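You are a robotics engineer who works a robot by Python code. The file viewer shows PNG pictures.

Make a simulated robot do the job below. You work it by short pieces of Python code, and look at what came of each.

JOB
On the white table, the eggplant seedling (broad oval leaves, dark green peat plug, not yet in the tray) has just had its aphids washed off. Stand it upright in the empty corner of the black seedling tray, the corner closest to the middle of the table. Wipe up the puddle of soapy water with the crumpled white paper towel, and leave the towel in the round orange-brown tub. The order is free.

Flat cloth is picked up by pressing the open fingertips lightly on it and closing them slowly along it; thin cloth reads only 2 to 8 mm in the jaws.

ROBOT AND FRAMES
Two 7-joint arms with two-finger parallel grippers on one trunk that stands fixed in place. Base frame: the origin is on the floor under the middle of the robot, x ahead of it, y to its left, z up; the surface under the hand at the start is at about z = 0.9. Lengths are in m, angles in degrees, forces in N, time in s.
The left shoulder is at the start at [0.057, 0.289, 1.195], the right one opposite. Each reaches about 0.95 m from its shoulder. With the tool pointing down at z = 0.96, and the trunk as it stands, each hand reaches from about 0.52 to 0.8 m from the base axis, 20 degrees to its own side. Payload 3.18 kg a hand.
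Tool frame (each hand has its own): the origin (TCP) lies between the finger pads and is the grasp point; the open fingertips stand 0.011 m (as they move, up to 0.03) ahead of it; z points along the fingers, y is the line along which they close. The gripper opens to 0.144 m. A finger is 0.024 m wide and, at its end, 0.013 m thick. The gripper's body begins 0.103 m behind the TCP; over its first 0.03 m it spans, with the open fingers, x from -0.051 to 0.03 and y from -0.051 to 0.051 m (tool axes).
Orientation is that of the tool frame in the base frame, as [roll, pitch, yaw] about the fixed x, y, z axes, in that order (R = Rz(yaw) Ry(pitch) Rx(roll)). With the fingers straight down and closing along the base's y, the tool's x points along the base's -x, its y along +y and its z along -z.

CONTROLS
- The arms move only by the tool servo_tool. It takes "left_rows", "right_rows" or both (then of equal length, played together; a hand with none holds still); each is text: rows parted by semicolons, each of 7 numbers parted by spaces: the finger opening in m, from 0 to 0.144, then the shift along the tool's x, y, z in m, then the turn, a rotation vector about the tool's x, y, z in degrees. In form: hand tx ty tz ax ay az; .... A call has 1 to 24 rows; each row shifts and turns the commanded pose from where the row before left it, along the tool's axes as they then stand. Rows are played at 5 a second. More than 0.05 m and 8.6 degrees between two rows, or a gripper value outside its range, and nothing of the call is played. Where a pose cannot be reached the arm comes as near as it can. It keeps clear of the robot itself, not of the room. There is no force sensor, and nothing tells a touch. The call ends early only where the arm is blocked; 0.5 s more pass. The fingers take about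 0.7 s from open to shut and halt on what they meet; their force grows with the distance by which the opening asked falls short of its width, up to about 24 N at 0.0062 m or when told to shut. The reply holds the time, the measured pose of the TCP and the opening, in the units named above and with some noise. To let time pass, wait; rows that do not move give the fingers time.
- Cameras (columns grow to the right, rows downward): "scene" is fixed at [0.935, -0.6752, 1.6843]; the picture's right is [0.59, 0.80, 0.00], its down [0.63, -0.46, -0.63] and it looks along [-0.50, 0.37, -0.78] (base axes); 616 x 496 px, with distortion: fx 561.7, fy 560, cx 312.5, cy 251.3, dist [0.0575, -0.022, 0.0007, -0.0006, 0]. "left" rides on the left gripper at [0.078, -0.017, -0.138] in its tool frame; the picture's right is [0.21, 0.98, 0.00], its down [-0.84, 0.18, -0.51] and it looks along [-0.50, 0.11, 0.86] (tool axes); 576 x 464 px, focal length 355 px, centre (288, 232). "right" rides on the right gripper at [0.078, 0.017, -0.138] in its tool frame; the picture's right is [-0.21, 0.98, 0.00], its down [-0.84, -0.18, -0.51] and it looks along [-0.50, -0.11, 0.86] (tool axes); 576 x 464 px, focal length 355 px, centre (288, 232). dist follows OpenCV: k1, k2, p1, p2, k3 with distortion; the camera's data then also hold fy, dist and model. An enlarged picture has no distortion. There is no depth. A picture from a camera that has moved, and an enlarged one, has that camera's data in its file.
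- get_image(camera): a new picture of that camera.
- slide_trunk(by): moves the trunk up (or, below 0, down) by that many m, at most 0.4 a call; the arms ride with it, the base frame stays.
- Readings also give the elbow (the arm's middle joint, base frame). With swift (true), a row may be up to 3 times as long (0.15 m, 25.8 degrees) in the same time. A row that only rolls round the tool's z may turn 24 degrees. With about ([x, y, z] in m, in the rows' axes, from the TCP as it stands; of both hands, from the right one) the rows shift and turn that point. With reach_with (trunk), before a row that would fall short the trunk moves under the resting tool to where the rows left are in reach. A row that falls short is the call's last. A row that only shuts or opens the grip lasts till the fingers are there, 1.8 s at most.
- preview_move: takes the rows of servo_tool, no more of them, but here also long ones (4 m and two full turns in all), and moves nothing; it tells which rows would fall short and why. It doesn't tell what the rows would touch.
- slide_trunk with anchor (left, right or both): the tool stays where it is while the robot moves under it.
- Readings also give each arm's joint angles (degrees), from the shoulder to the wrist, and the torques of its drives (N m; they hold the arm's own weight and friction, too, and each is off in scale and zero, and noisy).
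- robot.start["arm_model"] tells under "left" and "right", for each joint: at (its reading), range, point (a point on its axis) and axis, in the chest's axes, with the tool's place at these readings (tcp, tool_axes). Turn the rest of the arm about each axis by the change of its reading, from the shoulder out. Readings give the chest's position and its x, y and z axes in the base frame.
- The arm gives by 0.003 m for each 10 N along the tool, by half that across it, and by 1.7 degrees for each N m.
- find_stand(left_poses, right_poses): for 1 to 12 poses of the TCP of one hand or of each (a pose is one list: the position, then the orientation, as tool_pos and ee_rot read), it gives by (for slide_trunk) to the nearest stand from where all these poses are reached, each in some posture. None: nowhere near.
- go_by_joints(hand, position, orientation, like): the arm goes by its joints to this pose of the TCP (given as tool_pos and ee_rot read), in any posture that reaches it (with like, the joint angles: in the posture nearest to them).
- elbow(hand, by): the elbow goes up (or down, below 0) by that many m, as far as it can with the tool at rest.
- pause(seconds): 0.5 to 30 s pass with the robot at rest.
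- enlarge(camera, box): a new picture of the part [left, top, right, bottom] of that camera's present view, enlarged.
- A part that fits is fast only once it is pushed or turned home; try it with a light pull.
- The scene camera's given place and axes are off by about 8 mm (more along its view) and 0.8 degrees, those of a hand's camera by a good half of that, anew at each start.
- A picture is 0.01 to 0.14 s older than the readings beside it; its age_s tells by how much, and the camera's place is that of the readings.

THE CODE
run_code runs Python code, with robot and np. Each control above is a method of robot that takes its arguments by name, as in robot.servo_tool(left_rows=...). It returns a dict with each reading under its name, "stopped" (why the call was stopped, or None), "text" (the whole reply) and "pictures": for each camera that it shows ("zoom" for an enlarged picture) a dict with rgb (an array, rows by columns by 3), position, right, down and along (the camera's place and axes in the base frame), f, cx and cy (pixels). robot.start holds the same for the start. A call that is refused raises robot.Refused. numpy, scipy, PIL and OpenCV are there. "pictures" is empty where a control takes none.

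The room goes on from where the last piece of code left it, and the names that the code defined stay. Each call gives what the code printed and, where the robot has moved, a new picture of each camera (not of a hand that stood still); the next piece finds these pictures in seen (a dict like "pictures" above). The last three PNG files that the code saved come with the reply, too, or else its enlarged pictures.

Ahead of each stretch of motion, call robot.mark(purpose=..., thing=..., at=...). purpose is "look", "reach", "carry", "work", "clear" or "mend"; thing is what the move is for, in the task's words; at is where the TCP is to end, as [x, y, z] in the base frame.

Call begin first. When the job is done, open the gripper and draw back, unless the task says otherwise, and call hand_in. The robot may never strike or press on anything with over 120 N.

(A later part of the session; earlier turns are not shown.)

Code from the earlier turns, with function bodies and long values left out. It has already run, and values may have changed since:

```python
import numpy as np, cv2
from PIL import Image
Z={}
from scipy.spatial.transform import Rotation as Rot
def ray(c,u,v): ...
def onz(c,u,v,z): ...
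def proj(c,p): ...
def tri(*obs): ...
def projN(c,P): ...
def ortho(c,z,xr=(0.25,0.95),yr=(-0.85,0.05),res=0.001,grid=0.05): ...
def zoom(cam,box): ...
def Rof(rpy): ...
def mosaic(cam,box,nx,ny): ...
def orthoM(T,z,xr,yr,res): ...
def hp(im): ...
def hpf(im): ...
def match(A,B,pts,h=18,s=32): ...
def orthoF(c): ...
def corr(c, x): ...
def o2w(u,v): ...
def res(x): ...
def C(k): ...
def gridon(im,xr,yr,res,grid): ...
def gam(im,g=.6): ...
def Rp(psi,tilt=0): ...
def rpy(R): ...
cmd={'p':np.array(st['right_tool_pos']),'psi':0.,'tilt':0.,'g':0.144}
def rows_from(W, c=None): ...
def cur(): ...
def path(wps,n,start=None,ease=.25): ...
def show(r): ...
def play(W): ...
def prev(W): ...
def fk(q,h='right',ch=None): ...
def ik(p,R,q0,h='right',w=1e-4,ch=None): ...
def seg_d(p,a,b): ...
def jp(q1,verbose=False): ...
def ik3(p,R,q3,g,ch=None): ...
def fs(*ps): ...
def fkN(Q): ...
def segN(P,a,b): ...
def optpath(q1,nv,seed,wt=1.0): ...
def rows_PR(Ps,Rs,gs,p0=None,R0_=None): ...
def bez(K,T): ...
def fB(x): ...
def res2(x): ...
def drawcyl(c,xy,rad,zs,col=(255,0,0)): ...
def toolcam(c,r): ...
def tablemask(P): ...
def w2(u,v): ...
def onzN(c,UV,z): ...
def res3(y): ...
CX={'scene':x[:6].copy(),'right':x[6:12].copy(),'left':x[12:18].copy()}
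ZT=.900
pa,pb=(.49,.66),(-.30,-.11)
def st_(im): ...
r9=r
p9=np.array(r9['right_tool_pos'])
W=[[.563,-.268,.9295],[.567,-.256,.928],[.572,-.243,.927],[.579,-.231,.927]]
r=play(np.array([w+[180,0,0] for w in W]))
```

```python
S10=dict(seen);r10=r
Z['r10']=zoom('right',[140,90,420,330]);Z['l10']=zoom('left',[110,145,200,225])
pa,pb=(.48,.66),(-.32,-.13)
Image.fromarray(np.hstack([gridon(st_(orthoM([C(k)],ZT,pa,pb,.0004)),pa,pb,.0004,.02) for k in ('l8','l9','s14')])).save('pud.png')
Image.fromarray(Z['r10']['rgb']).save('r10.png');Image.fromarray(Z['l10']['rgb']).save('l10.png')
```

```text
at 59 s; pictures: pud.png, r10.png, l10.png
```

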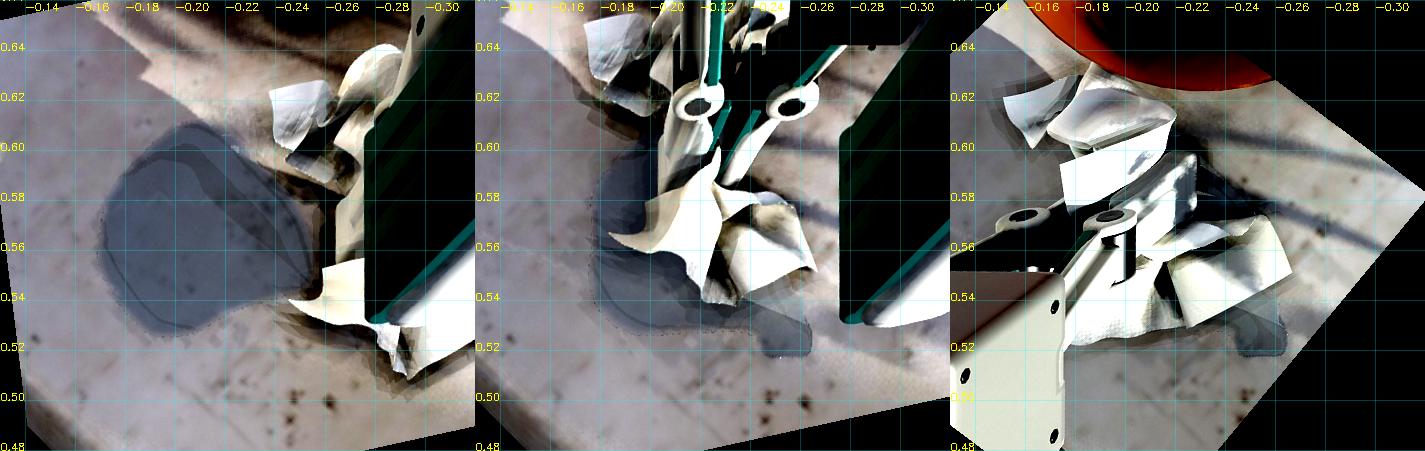

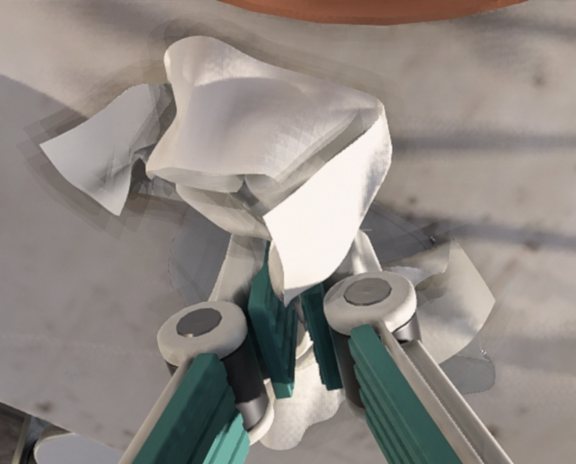

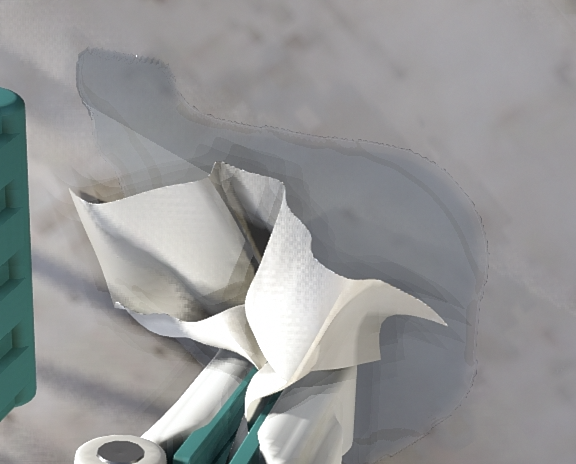

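```python
robot.mark(purpose='work',thing='puddle of soapy water',at=[float(a_) for a_ in cmd['p']])
r=robot.pause(seconds=4);show(r)
Z['l11']=zoom('left',[110,145,200,225]);Z['r11']=zoom('right',[140,90,420,330])
Image.fromarray(np.vstack([np.hstack([Z['l10']['rgb'],Z['l11']['rgb']]),np.hstack([Z['r10']['rgb'],Z['r11']['rgb']])])).save('cmp.png')
```

```text
t 63.3 stopped None [0.5892, -0.2142, 0.928] [180.0, 0.2, -0.2] gap 0.0031 
 q [82.7, 34.6, -79.0, 90.4, -137.3, 118.1, 15.1] tq [22.81, 0.83, 9.73, 2.18, -0.17, 0.07, 0.05] elbow [0.3702, -0.4699, 1.1491] chest [0.0367, 0.0001, 1.1944]
at 63 s; pictures: scene, cmp.png
```

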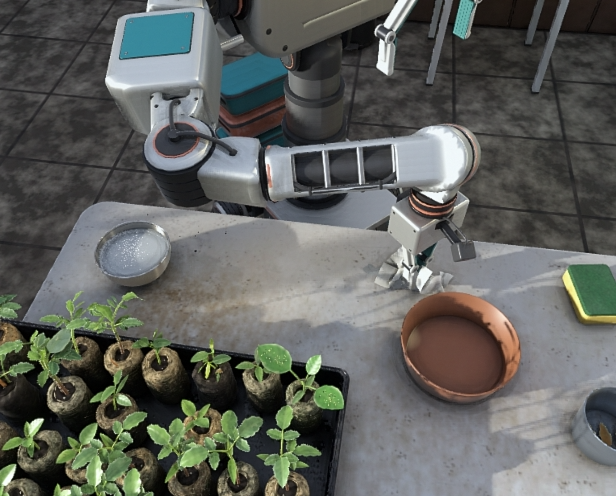

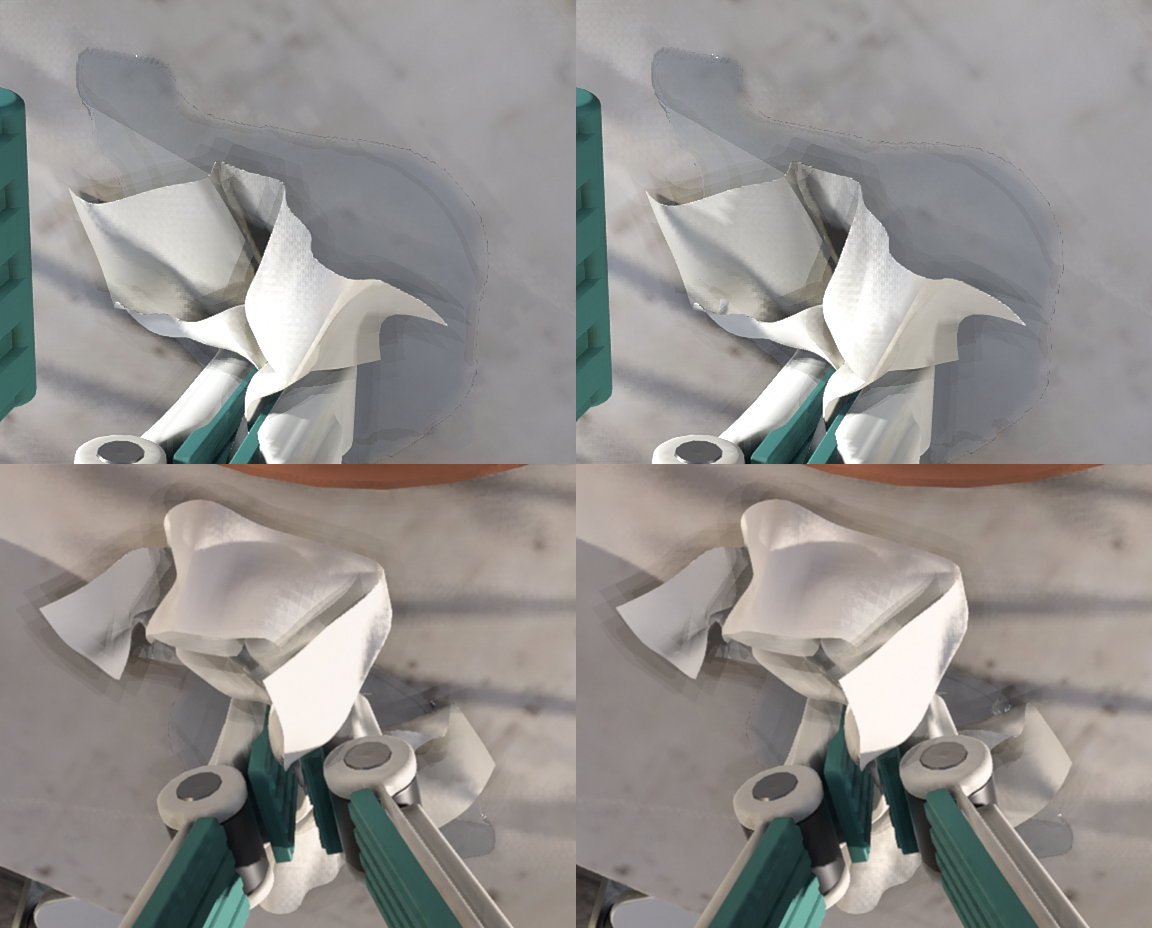

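```python
r11=r;Z['s15']=zoom('scene',[360,225,470,310])
pT=np.array([.5892,-.2145,.9286]);RT=Rp(180)
for nm,ob in (('a',[('l11',70,190),('s15',80,333),('r11',495,302)]),('b',[('l11',117,305),('s15',162,365),('r11',453,241)]),('c',[('l11',215,163),('s15',132,220)]),('f1',[('s15',523,296),('r11',40,146)]),('f2',[('s15',446,272),('r11',120,214)]),('f3',[('s15',405,276),('r11',265,215)]),('f4',[('s15',337,400),('r11',383,103)]),('f5',[('s15',470,388),('r11',180,38)])):
    P,e=tri(*[(C(k),u,v) for k,u,v in ob]);print(nm,P,e,'rel',P-pT)
def epi(k1,u,v,k2,zs=(.90,.91,.92,.93,.94,.95,.96,.97)): print([(z,tuple(int(a) for a in proj(C(k2),onz(C(k1),u,v,z)))) for z in zs])
epi('l11',447,325,'r11');epi('l11',447,325,'s15');epi('l11',285,185,'r11');epi('l11',285,185,'s15');epi('r11',283,445,'l11')
Image.fromarray(Z['l11']['rgb']).save('a.png');Image.fromarray(Z['s15']['rgb']).save('b.png');Image.fromarray(Z['r11']['rgb']).save('c.png')
```

```text
a [ 0.5518 -0.2661  0.9   ] [0.0002 0.0002 0.0001] rel [-0.0374 -0.0516 -0.0286]
b [ 0.5764 -0.2557  0.903 ] [0.0003 0.0001 0.0004] rel [-0.0128 -0.0412 -0.0256]
c [ 0.534  -0.2316  0.9098] [0.0003 0.0003] rel [-0.0552 -0.0171 -0.0188]
f1 [ 0.633  -0.1709  0.93  ] [0. 0.] rel [0.0438 0.0436 0.0014]
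f2 [ 0.6123 -0.1801  0.926 ] [0.0005 0.0005] rel [ 0.0231  0.0344 -0.0026]
f3 [ 0.6253 -0.2195  0.9706] [0.0004 0.0004] rel [ 0.0361 -0.005   0.042 ]
f4 [ 0.6287 -0.242   0.9355] [0.0006 0.0006] rel [ 0.0395 -0.0275  0.0069]
f5 [ 0.6473 -0.2065  0.9311] [0.0003 0.0003] rel [0.0581 0.008  0.0025]
[(0.9, (204, 311)), (0.91, (198, 347)), (0.92, (192, 386)), (0.93, (185, 427)), (0.94, (178, 470)), (0.95, (170, 517)), (0.96, (162, 566)), (0.97, (153, 620))]
[(0.9, (320, 232)), (0.91, (317, 197)), (0.92, (315, 162)), (0.93, (312, 127)), (0.94, (310, 92)), (0.95, (308, 56)), (0.96, (305, 20)), (0.97, (303, -16))]
[(0.9, (346, 360)), (0.91, (341, 395)), (0.92, (335, 432)), (0.93, (330, 471)), (0.94, (324, 513)), (0.95, (317, 558)), (0.96, (310, 605)), (0.97, (303, 656))]
[(0.9, (170, 234)), (0.91, (170, 199)), (0.92, (171, 164)), (0.93, (171, 129)), (0.94, (172, 94)), (0.95, (172, 58)), (0.96, (173, 21)), (0.97, (173, -14))]
[(0.9, (417, 82)), (0.91, (390, 137)), (0.92, (362, 194)), (0.93, (334, 251)), (0.94, (305, 310)), (0.95, (276, 370)), (0.96, (246, 432)), (0.97, (215, 494))]
at 63 s; pictures: a.png, b.png, c.png
```

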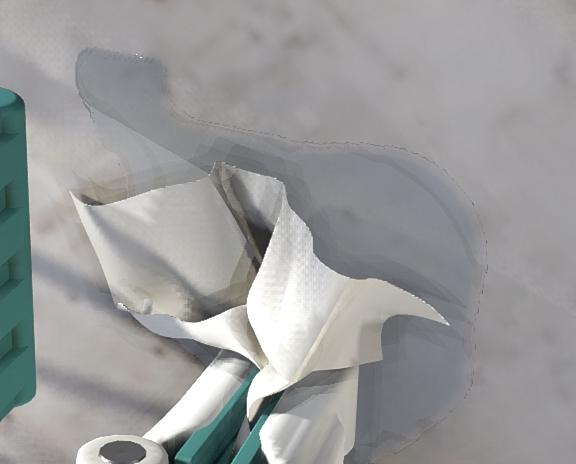

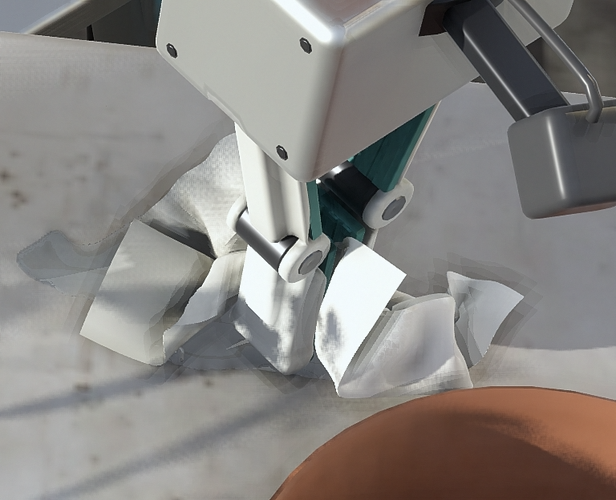

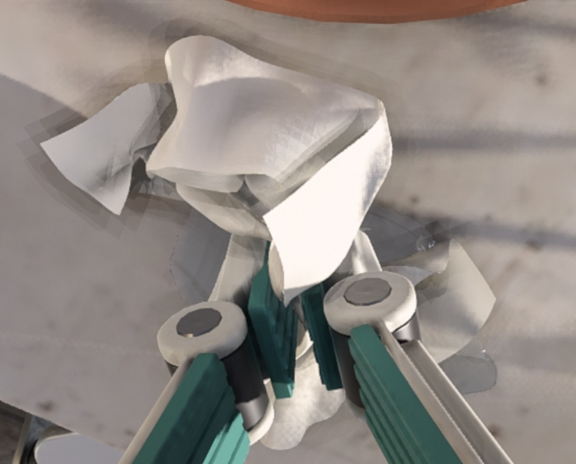

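```python
W=path([[.583,-.216,.946,190,-4,0],[.558,-.224,.950,226,-22,0],[.543,-.229,.940,239,-31,0],[.542,-.229,.932,240,-32,0]],13)
A=np.array([[float(a) for a in r_.split()] for r_ in rows_from(W)]);print(np.linalg.norm(A[:,1:4],axis=1).max(),np.linalg.norm(A[:,4:],axis=1).max())
q=np.array(r['right_joint angles'])
for w in (W[-1],[.582,-.16,.932,240,-32]):
    for q3 in (-80,-65):
        qq,e=ik3(np.array(w[:3]),Rp(w[3],w[4]),q3,q);print(qq.round(0),round(e,4),fk(qq)[2][[3,5]].round(3).tolist())
pv=robot.preview_move(right_rows='; '.join(rows_from(list(W)+[[.585,-.155,.932,240,-32,0]])))['text'];print(pv)
if 'every row is in reach' in pv:
    robot.mark(purpose='work',thing='puddle of soapy water',at=[.542,-.229,.932])
    r=play(W);Z['l12']=zoom('left',[70,120,240,260]);Z['s16']=zoom('scene',[340,210,470,310])
```

```text
0.008577464660376049 7.459615204553114
[  77.   62.  -80.  116. -112.   69.  -27.] 0.0 [[0.25, -0.596, 1.148], [0.476, -0.344, 1.145]]
[  65.   60.  -65.  116. -119.   77.  -30.] 0.0 [[0.247, -0.59, 1.112], [0.476, -0.344, 1.145]]
[  78.   49.  -80.  108. -117.   71.  -22.] 0.0 [[0.312, -0.544, 1.137], [0.516, -0.275, 1.145]]
[  66.   47.  -65.  108. -126.   81.  -27.] 0.0 [[0.307, -0.535, 1.09], [0.516, -0.275, 1.145]]
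every row is in reach
t 66.5 stopped None [0.5428, -0.2308, 0.9325] [-179.8, -32.0, 60.0] gap 0.0026 
 q [64.8, 60.0, -65.1, 115.5, -118.1, 76.5, -30.5] tq [14.85, 5.22, 10.01, 3.75, -0.2, -0.68, 0.1] elbow [0.2449, -0.5897, 1.1149] chest [0.0359, 0.0002, 1.1966]
 aim [  0.542  -0.229   0.932 240.    -32.      0.   ]
at 66 s; pictures: scene, right, 164_zoom.png, 165_zoom.png
```

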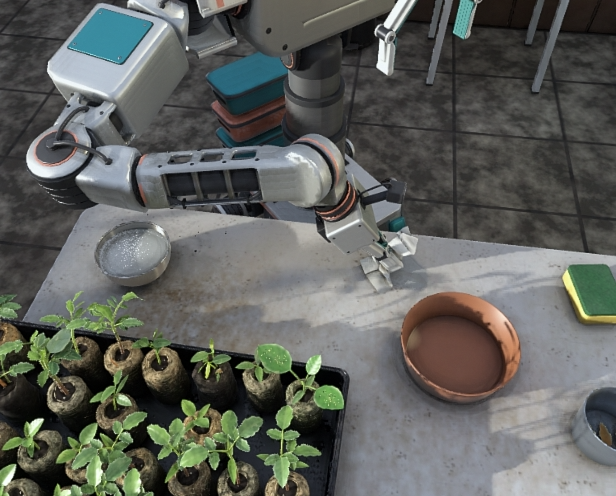

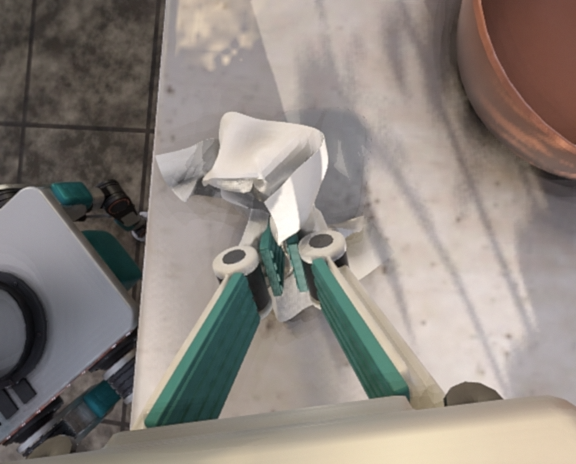

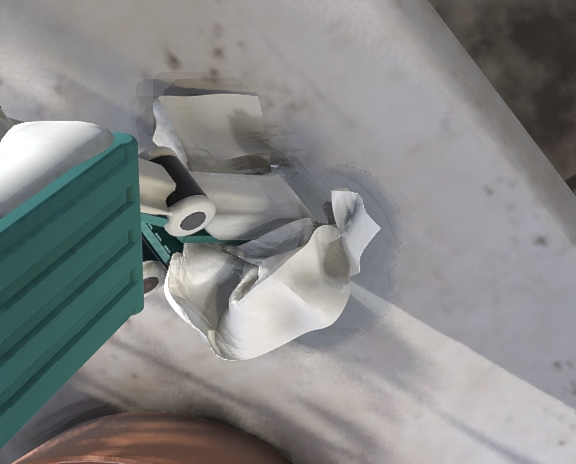

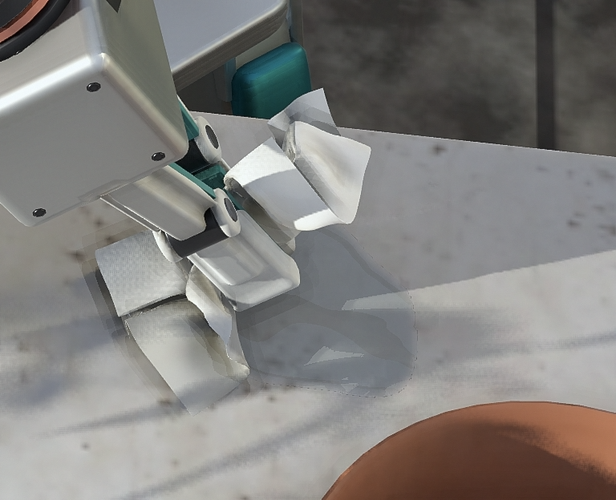

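```python
a_=np.array([.542,-.229]);b_=np.array([.592,-.150])
W=np.array([[*(a_+(b_-a_)*t),.9315,240,-32,0] for t in np.arange(1,25)/24])
robot.mark(purpose='work',thing='puddle of soapy water',at=[.592,-.150,.9315])
r=play(W);Z['l13']=zoom('left',[70,120,240,260]);Z['s17']=zoom('scene',[350,205,480,305])
```

```text
t 71.7 stopped None [0.5932, -0.1511, 0.9313] [-179.8, -32.0, 60.0] gap 0.0026 
 q [69.0, 45.2, -68.3, 105.5, -124.2, 79.2, -26.7] tq [20.68, 2.1, 10.01, 4.05, -0.13, -0.67, 0.1] elbow [0.3157, -0.529, 1.1012] chest [0.036, 0.0002, 1.1966]
 aim [  0.592   -0.15     0.9315 240.     -32.       0.    ]
at 72 s; pictures: scene, right, 168_zoom.png, 169_zoom.png
```

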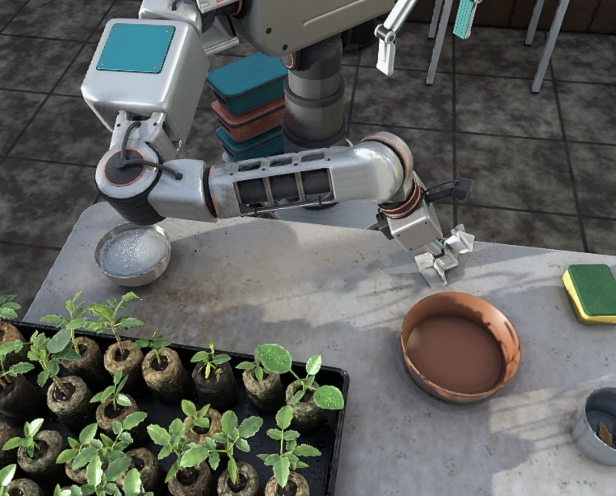

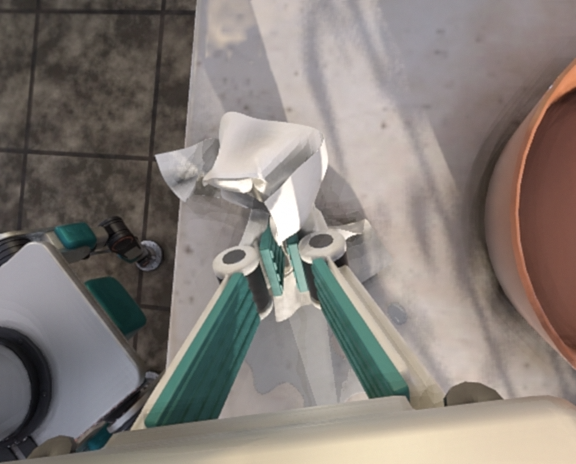

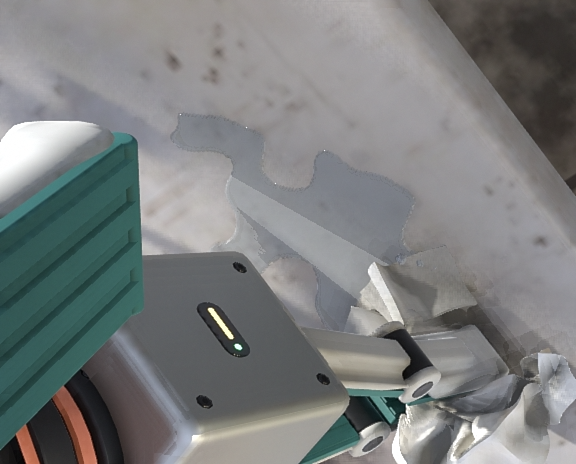

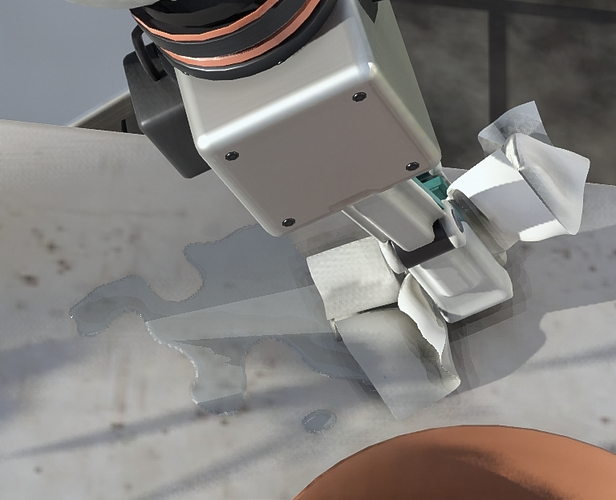

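```python
U=np.array([.5,.866]);V=np.array([.866,-.5]);O_=np.array([.563,-.215])
def orthoUV(c,ur=(-.09,.11),vr=(-.08,.08),res=.0004):
    us=np.arange(ur[1],ur[0],-res);vs=np.arange(vr[0],vr[1],res);Uu,Vv=np.meshgrid(us,vs,indexing='ij')
    P=np.concatenate([O_+Uu[...,None]*U+Vv[...,None]*V,np.full(Uu.shape+(1,),ZT)],-1);u,v=projN(c,P)
    im=st_(cv2.remap(c['rgb'],u.astype('f4'),v.astype('f4'),cv2.INTER_LINEAR));ov=im.copy()
    for t in np.arange(-.1,.12,.02):
        i=int(round((ur[1]-t)/res));j=int(round((t-vr[0])/res))
        cv2.line(ov,(0,i),(999,i),(0,255,255),1);cv2.line(ov,(j,0),(j,999),(0,255,255),1)
    im=cv2.addWeighted(im,.8,ov,.2,0)
    for t in np.arange(-.1,.12,.02):
        i=int(round((ur[1]-t)/res));j=int(round((t-vr[0])/res));cv2.putText(im,'%d'%round(t*1000),(0,i),0,.35,(255,255,0));cv2.putText(im,'%d'%round(t*1000),(j,10),0,.35,(255,255,0))
    return im
def uv(p): return np.array([(np.array(p[:2])-O_)@U,(np.array(p[:2])-O_)@V])
print(uv(a_),uv(b_))
Image.fromarray(np.hstack([orthoUV(C(k)) for k in ('s16','s17','l13')])).save('uv.png')
for nm,ob in (('e1',[('s17',306,257),('l13',374,263)]),('e2',[('s17',332,321),('l13',358,298)])):
    P,e=tri(*[(C(k),u,v) for k,u,v in ob]);print(nm,P,e,uv(P)-uv(b_))
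```

```text
[-0.0226 -0.0112] [ 0.0708 -0.0074]
e1 [ 0.558  -0.1826  0.9126] [0.0003 0.0003] [-0.0452 -0.0131]
e2 [ 0.5802 -0.1896  0.9036] [0.0001 0.0001] [-0.0402  0.0095]
at 72 s; pictures: uv.png
```

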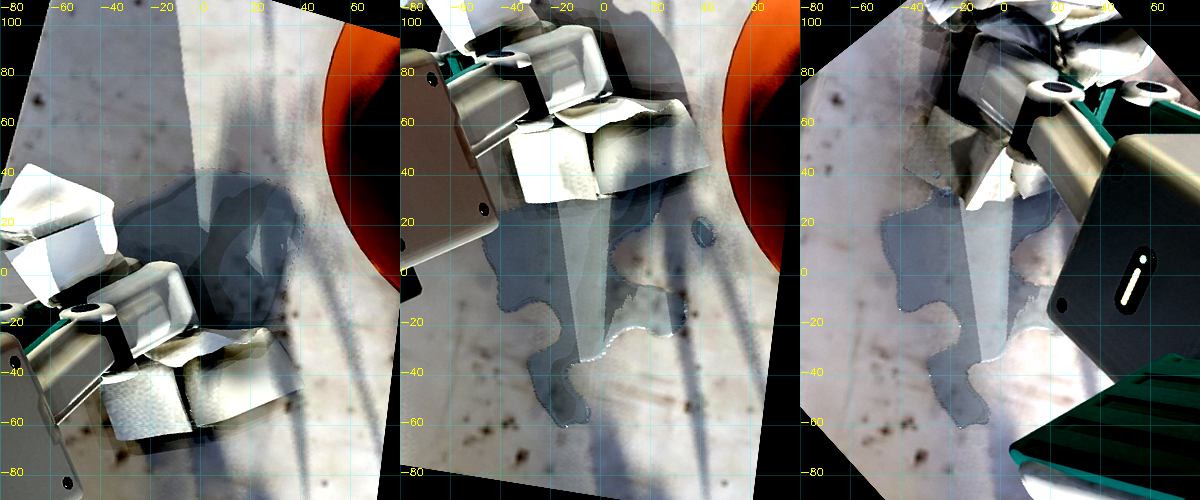

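```python
def xy(u,v): return O_+u*U+v*V
def wipe(pts,n,z=.9315,psi=240,tilt=-32):
    P=np.array([uv(cmd['p'])]+[list(p) for p in pts]);d=np.r_[0,np.cumsum(np.linalg.norm(np.diff(P,axis=0),axis=1))]
    t=np.arange(1,n+1)/n*d[-1];return np.array([[*xy(np.interp(a,d,P[:,0]),np.interp(a,d,P[:,1])),z,psi,tilt,0] for a in t])
W=wipe([(.064,-.03),(.054,-.048),(.04,-.054),(-.005,-.054),(-.035,-.050)],24)
pv=robot.preview_move(right_rows='; '.join(rows_from(W)))['text'];print(pv)
if 'every row is in reach' in pv:
    robot.mark(purpose='work',thing='puddle of soapy water',at=[float(a) for a in W[-1][:3]])
    r=play(W);Z['l14']=zoom('left',[70,120,240,260]);Z['s18']=zoom('scene',[340,205,470,305])
    Image.fromarray(np.hstack([orthoUV(C(k)) for k in ('s18','l14')]+[orthoUV(corr(r['pictures']['right'],CX['right']))] if 'right' in r['pictures'] else [orthoUV(C(k)) for k in ('s18','l14')])).save('uv.png')
    Image.fromarray(Z['s18']['rgb']).save('s.png')
```

```text
every row is in reach
t 77.0 stopped None [0.5023, -0.2208, 0.932] [-179.9, -32.1, 59.9] gap 0.0026 
 q [62.7, 63.2, -64.8, 123.5, -120.4, 75.5, -24.6] tq [13.83, 5.49, 9.37, 2.61, -0.05, -0.67, 0.03] elbow [0.2304, -0.6006, 1.1158] chest [0.0359, 0.0002, 1.1966]
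 aim [  0.5022  -0.2203   0.9315 240.     -32.       0.    ]
at 77 s; pictures: scene, right, uv.png, s.png
```

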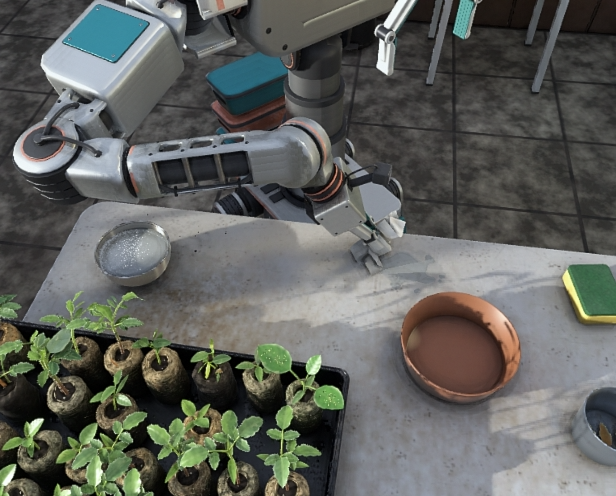

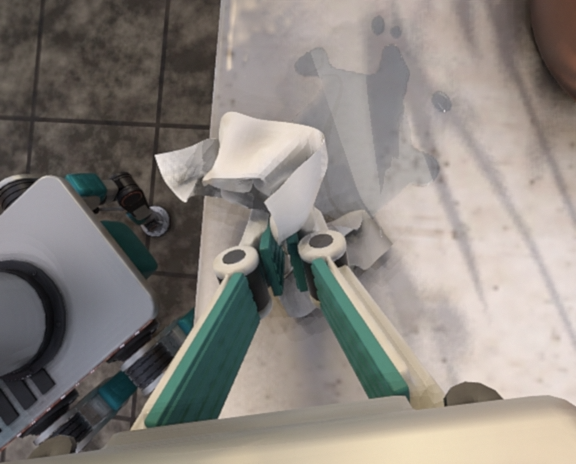

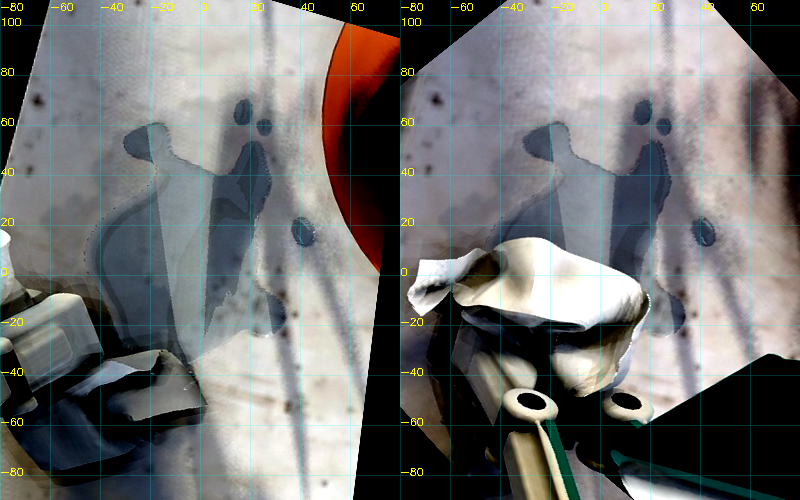

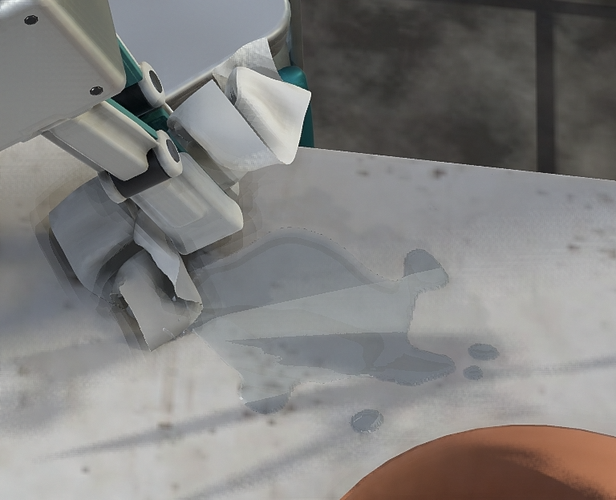

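```python
r14=r;S14=dict(seen)
A1=zoom('scene',[340,205,425,280]);A2=zoom('right',[140,90,420,330]);A3=zoom('left',[95,110,205,215])
```

```text
at 77 s; pictures: 176_zoom.png, 177_zoom.png, 178_zoom.png
```

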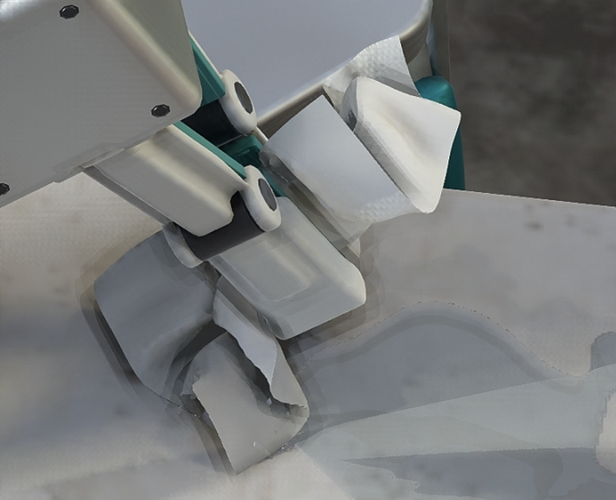

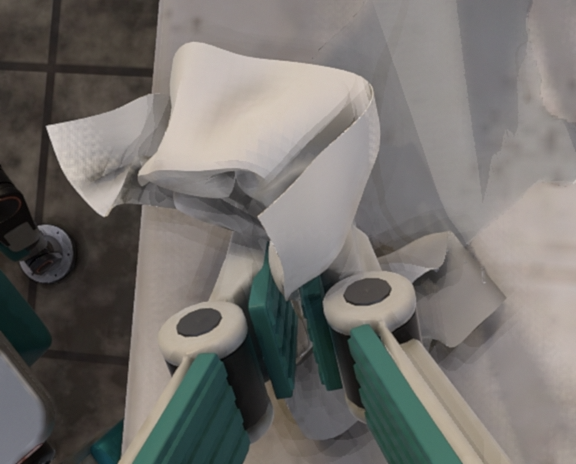

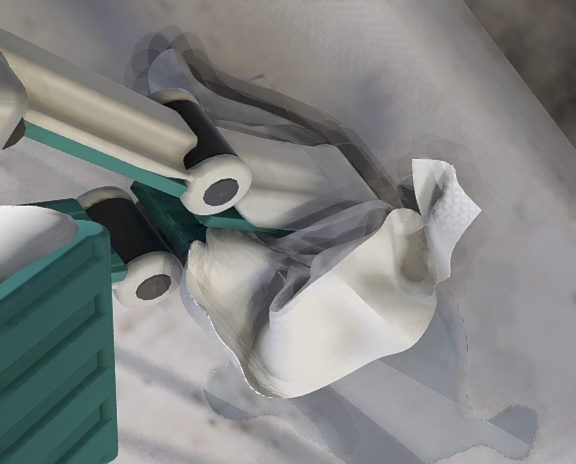

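```python
def swing(Ra,Rb,t,sign):
    za,zb=Ra[:,2],Rb[:,2];ax=np.cross(za,zb);an=np.arctan2(np.linalg.norm(ax),za@zb);ax/=np.linalg.norm(ax)
    Sw=lambda t:Rot.from_rotvec(ax*an*t).as_matrix()
    roll=Rot.from_matrix((Sw(1)@Ra).T@Rb).as_rotvec()[2]
    if sign and np.sign(roll)!=sign: roll+=sign*2*np.pi
    return Sw(t)@Ra@Rot.from_rotvec([0,0,roll*t]).as_matrix()
Ra,Rb=Rp(240,-32),Rp(90,48);PE=np.array([.550,-.205,.9295])
v=np.array([.15,.55]+[1]*17+[.7,.35,.1,0,0]);u=np.cumsum(v)/v.sum()
zs=[.939,.951,.961,.967]+[.97]*12+[.968,.963,.956,.948,.941,.935,.931,.9295]
sx=np.clip((np.arange(1,25)-1)/19,0,1);sx=sx*sx*(3-2*sx)
Ps=[np.r_[cmd['p'][:2]+(PE[:2]-cmd['p'][:2])*a,z] for a,z in zip(sx,zs)];Rs=[swing(Ra,Rb,t,1) for t in u]
rows=rows_PR(Ps,Rs,[0]*24);A=np.array([[float(a) for a in r_.split()] for r_ in rows]);print(np.linalg.norm(A[:,1:4],axis=1).max(),np.linalg.norm(A[:,4:],axis=1).max())
print('cam',np.array([p+R@[.1,.017,-.132] for p,R in zip(Ps,Rs)])[::3])
qq,e=ik3(PE,Rb,-68,[65,60,-68,110,-120,76,120]);print(qq.round(0),e,fk(qq)[2][[3,5]])
ext=rows_PR([[.59,-.13,.9295],[.53,-.16,.9295],[.53,-.25,.9295]],[Rb]*3,[0]*3,p0=PE,R0_=Rb)
pv=robot.preview_move(right_rows='; '.join(rows))['text'];print(pv)
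print(robot.preview_move(right_rows='; '.join(rows_PR(Ps[1::2],Rs[1::2],[0]*12)+ext))['text'])
```

```text
0.012006956317068867 8.408975442941903
cam [[ 0.5263 -0.2177  1.1037]
 [ 0.5584 -0.2497  1.1219]
 [ 0.5873 -0.2888  1.1007]
 [ 0.6014 -0.324   1.0675]
 [ 0.5983 -0.3506  1.0324]
 [ 0.5789 -0.3662  1.0032]
 [ 0.5472 -0.3708  0.9723]
 [ 0.533  -0.37    0.949 ]]
[ 65.  56. -68.  97. -85.  75.  97.] 1.687940693872805e-10 [[ 0.2658 -0.5738  1.1008]
 [ 0.5499 -0.3915  1.0975]]
every row is in reach
every row is in reach
at 77 s; pictures: scene
```

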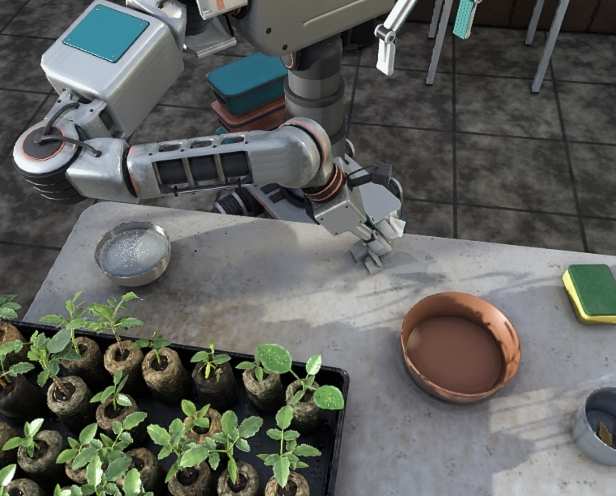

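```python
robot.mark(purpose='work',thing='puddle of soapy water',at=[float(a) for a in PE])
r=robot.servo_tool(right_rows='; '.join(rows));cmd.update(p=PE.copy(),psi=90.,tilt=48.,g=0.);show(r)
Z['l15']=zoom('left',[90,130,230,250]);Z['s19']=zoom('scene',[350,215,470,310])
```

```text
t 82.0 stopped None [0.5497, -0.2048, 0.9301] [179.8, 48.0, -90.0] gap 0.0026 
 q [52.0, 50.9, -49.1, 96.3, -98.2, 86.2, 96.5] tq [17.31, 7.28, 9.22, 5.2, 0.6, -0.08, 0.13] elbow [0.259, -0.5574, 1.0546] chest [0.036, 0.0001, 1.1966]
at 82 s; pictures: scene, right, 183_zoom.png, 184_zoom.png
```

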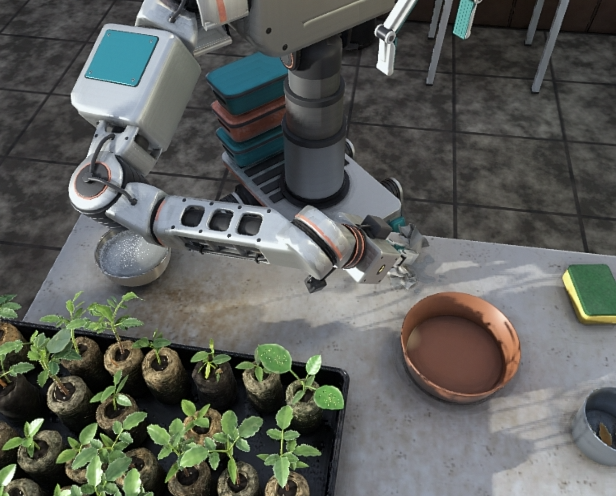

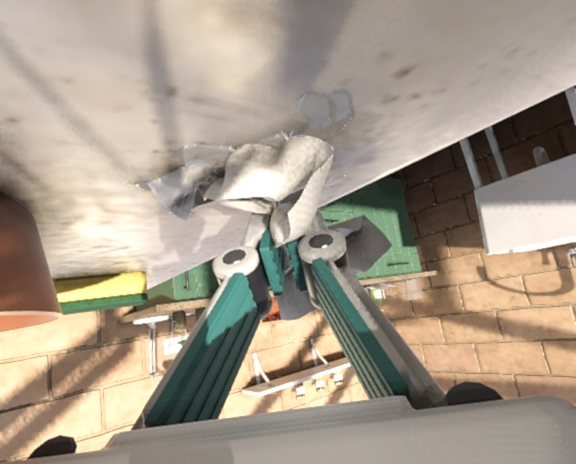

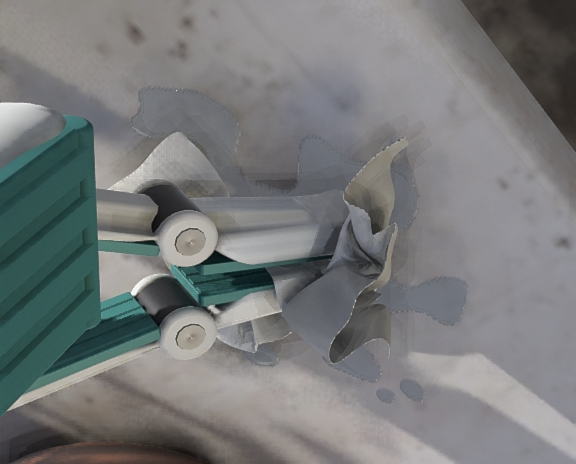

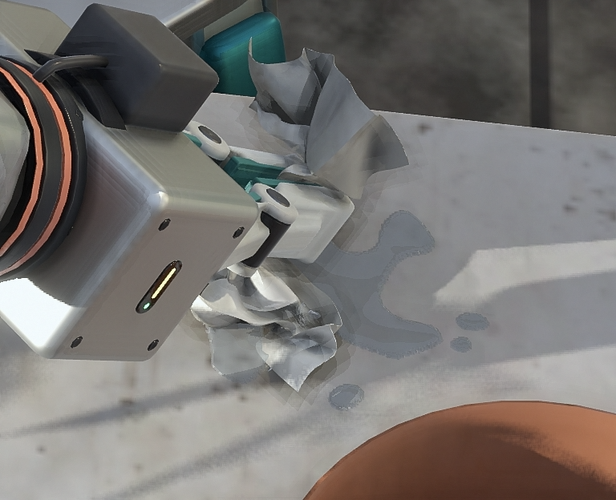

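```python
pa,pb=(.49,.65),(-.30,-.12)
def maps(cs,n='pud.png'): Image.fromarray(np.hstack([gridon(st_(orthoM([c_],ZT,pa,pb,.0004)),pa,pb,.0004,.02) for c_ in cs])).save(n)
Z['r15']=zoom('right',[120,60,400,250])
maps([C('l15'),C('s19'),C('r15')])
Image.fromarray(Z['r15']['rgb']).save('r.png')
Image.fromarray(zoom('scene',[50,130,230,300])['rgb']).save('s.png')
```

```text
at 82 s; pictures: pud.png, r.png, s.png
```

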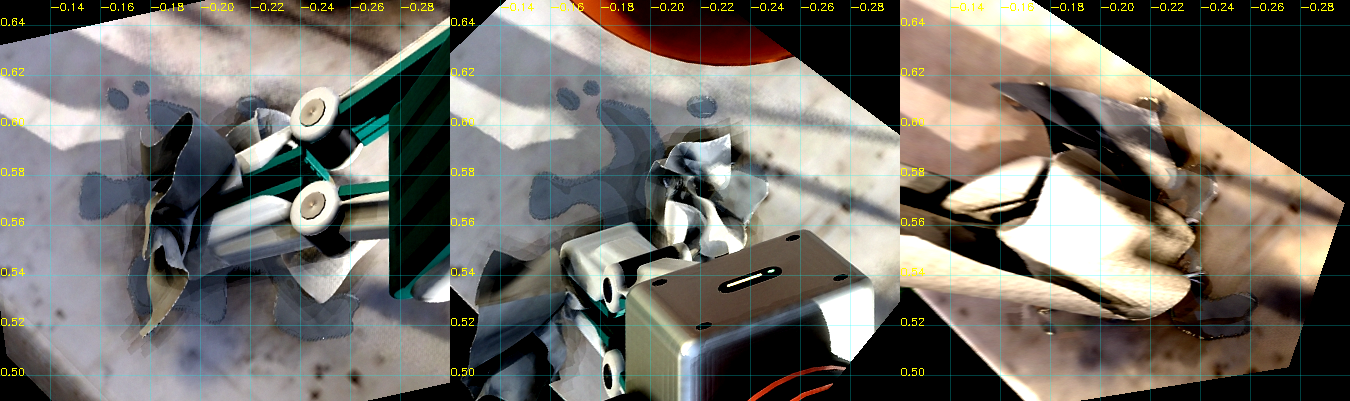

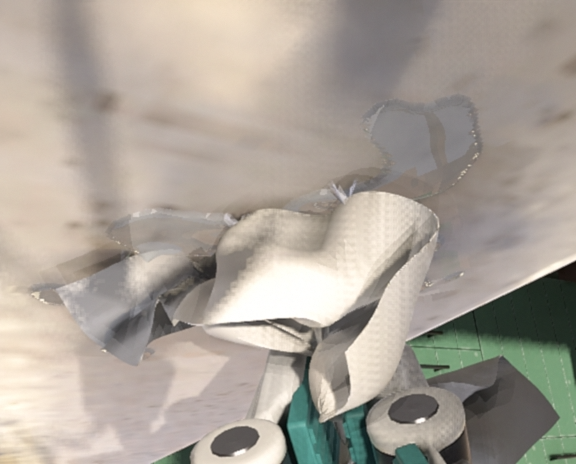

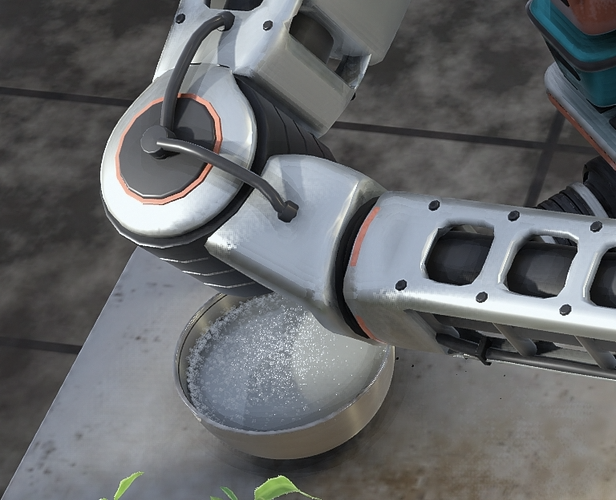

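```python
def wipexy(pts,n,z=.9295,psi=90,tilt=48):
    P=np.array([list(cmd['p'][:2])+[0]]+[list(p) for p in pts]);d=np.r_[0,np.cumsum(np.linalg.norm(np.diff(P[:,:2],axis=0),axis=1)*P[1:,2])]
    t=np.arange(1,n+1)/n*d[-1];return np.array([[np.interp(a,d,P[:,0]),np.interp(a,d,P[:,1]),z,psi,tilt,0] for a in t])
robot.mark(purpose='work',thing='puddle of soapy water',at=[.532,-.148,.9295])
r=robot.elbow(hand='right',by=.07);show(r)
W=wipexy([(.532,-.222,.6),(.522,-.228,1),(.521,-.212,1.5),(.526,-.185,1),(.532,-.148,1)],24)
r=play(W)
Z['l16']=zoom('left',[90,130,230,250]);Z['s20']=zoom('scene',[350,215,470,310]);Z['r16']=zoom('right',[100,0,420,250])
maps([C('l16'),C('s20'),C('r16')]);Image.fromarray(Z['r16']['rgb']).save('r.png');Image.fromarray(Z['s20']['rgb']).save('s.png')
```

```text
t 83.4 stopped None [0.5494, -0.2049, 0.9298] [179.8, 48.0, -90.0] gap 0.0026 
 q [71.0, 56.8, -76.6, 96.5, -79.2, 70.9, 96.3] tq [18.71, 4.7, 10.16, 3.93, 0.77, -0.13, 0.03] elbow [0.2685, -0.5779, 1.1168] chest [0.0378, -0.0001, 1.1938]
t 88.8 stopped None [0.5324, -0.1488, 0.928] [179.8, 48.0, -89.9] gap 0.0026 
 q [70.5, 53.4, -76.9, 102.2, -83.4, 65.3, 107.2] tq [19.07, 3.2, 10.2, 3.7, 0.45, -0.29, 0.12] elbow [0.2846, -0.5629, 1.1139] chest [0.0379, -0.0001, 1.1938]
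 aim [ 0.532  -0.148   0.9295 90.     48.      0.    ]
at 90 s; pictures: scene, right, pud.png, r.png, s.png
```

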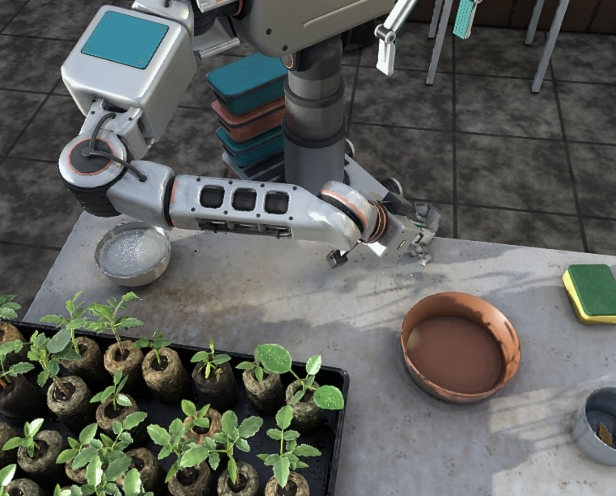

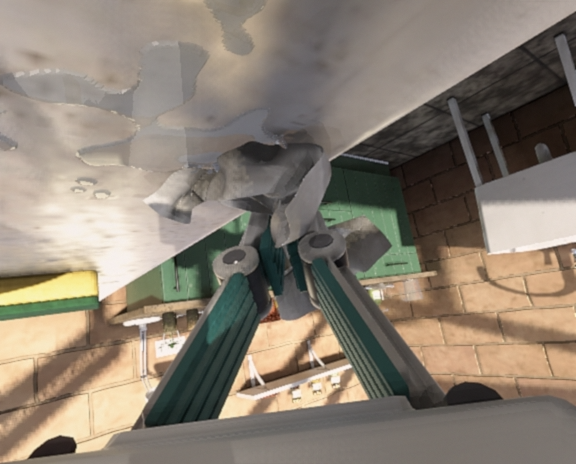

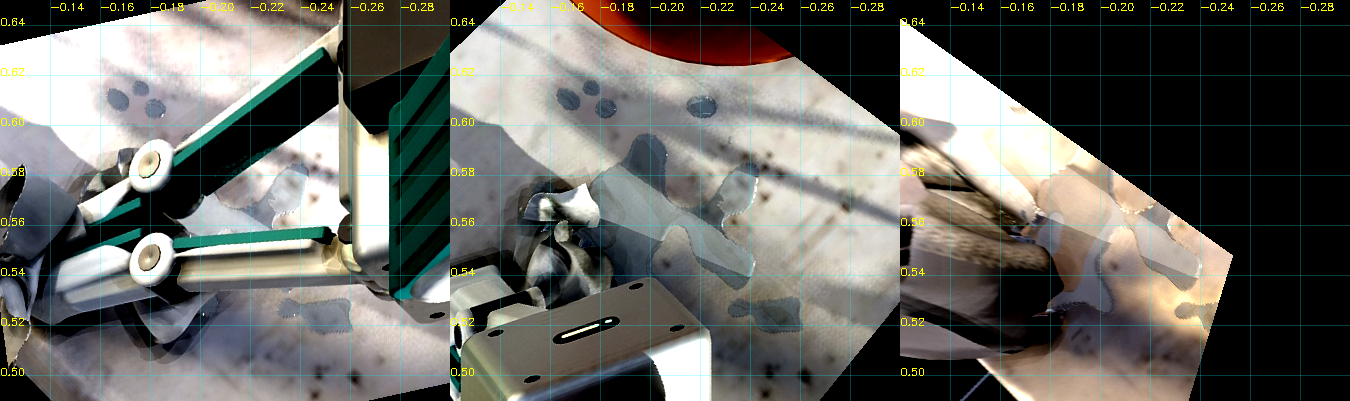

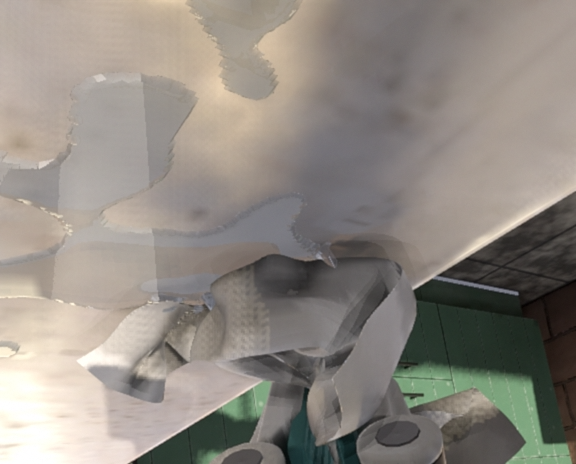

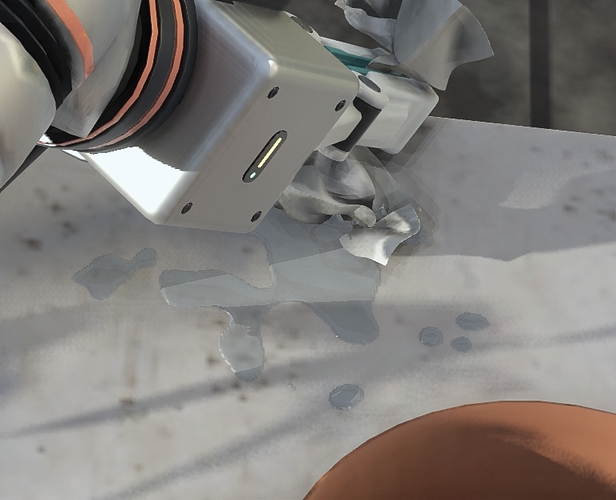

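```python
W=wipexy([(.549,-.155,1),(.559,-.168,1.3),(.558,-.192,1),(.551,-.211,1.1)],24)
W[:,4]=np.minimum(52,48+np.arange(1,25)*.8);W[:,2]=.929
robot.mark(purpose='work',thing='puddle of soapy water',at=[float(a) for a in W[-1][:3]])
r=play(W)
def look(tag):
    Z['l'+tag]=zoom('left',[90,130,230,250]);Z['s'+tag]=zoom('scene',[350,215,470,310]);Z['r'+tag]=zoom('right',[60,0,420,260])
    maps([C('l'+tag),C('s'+tag),C('r'+tag)]);Image.fromarray(Z['r'+tag]['rgb']).save('r.png');Image.fromarray(Z['s'+tag]['rgb']).save('s.png')
look('21')
```

```text
t 94.8 stopped None [0.5519, -0.2101, 0.9288] [-179.8, 51.9, -89.8] gap 0.0026 
 q [67.3, 57.6, -73.5, 94.6, -75.4, 70.9, 91.2] tq [17.41, 5.52, 10.2, 3.72, 0.85, 0.14, 0.03] elbow [0.2605, -0.58, 1.1096] chest [0.0378, -0.0001, 1.1938]
 aim [ 0.551 -0.211  0.929 90.    52.     0.   ]
at 95 s; pictures: scene, right, pud.png, r.png, s.png
```

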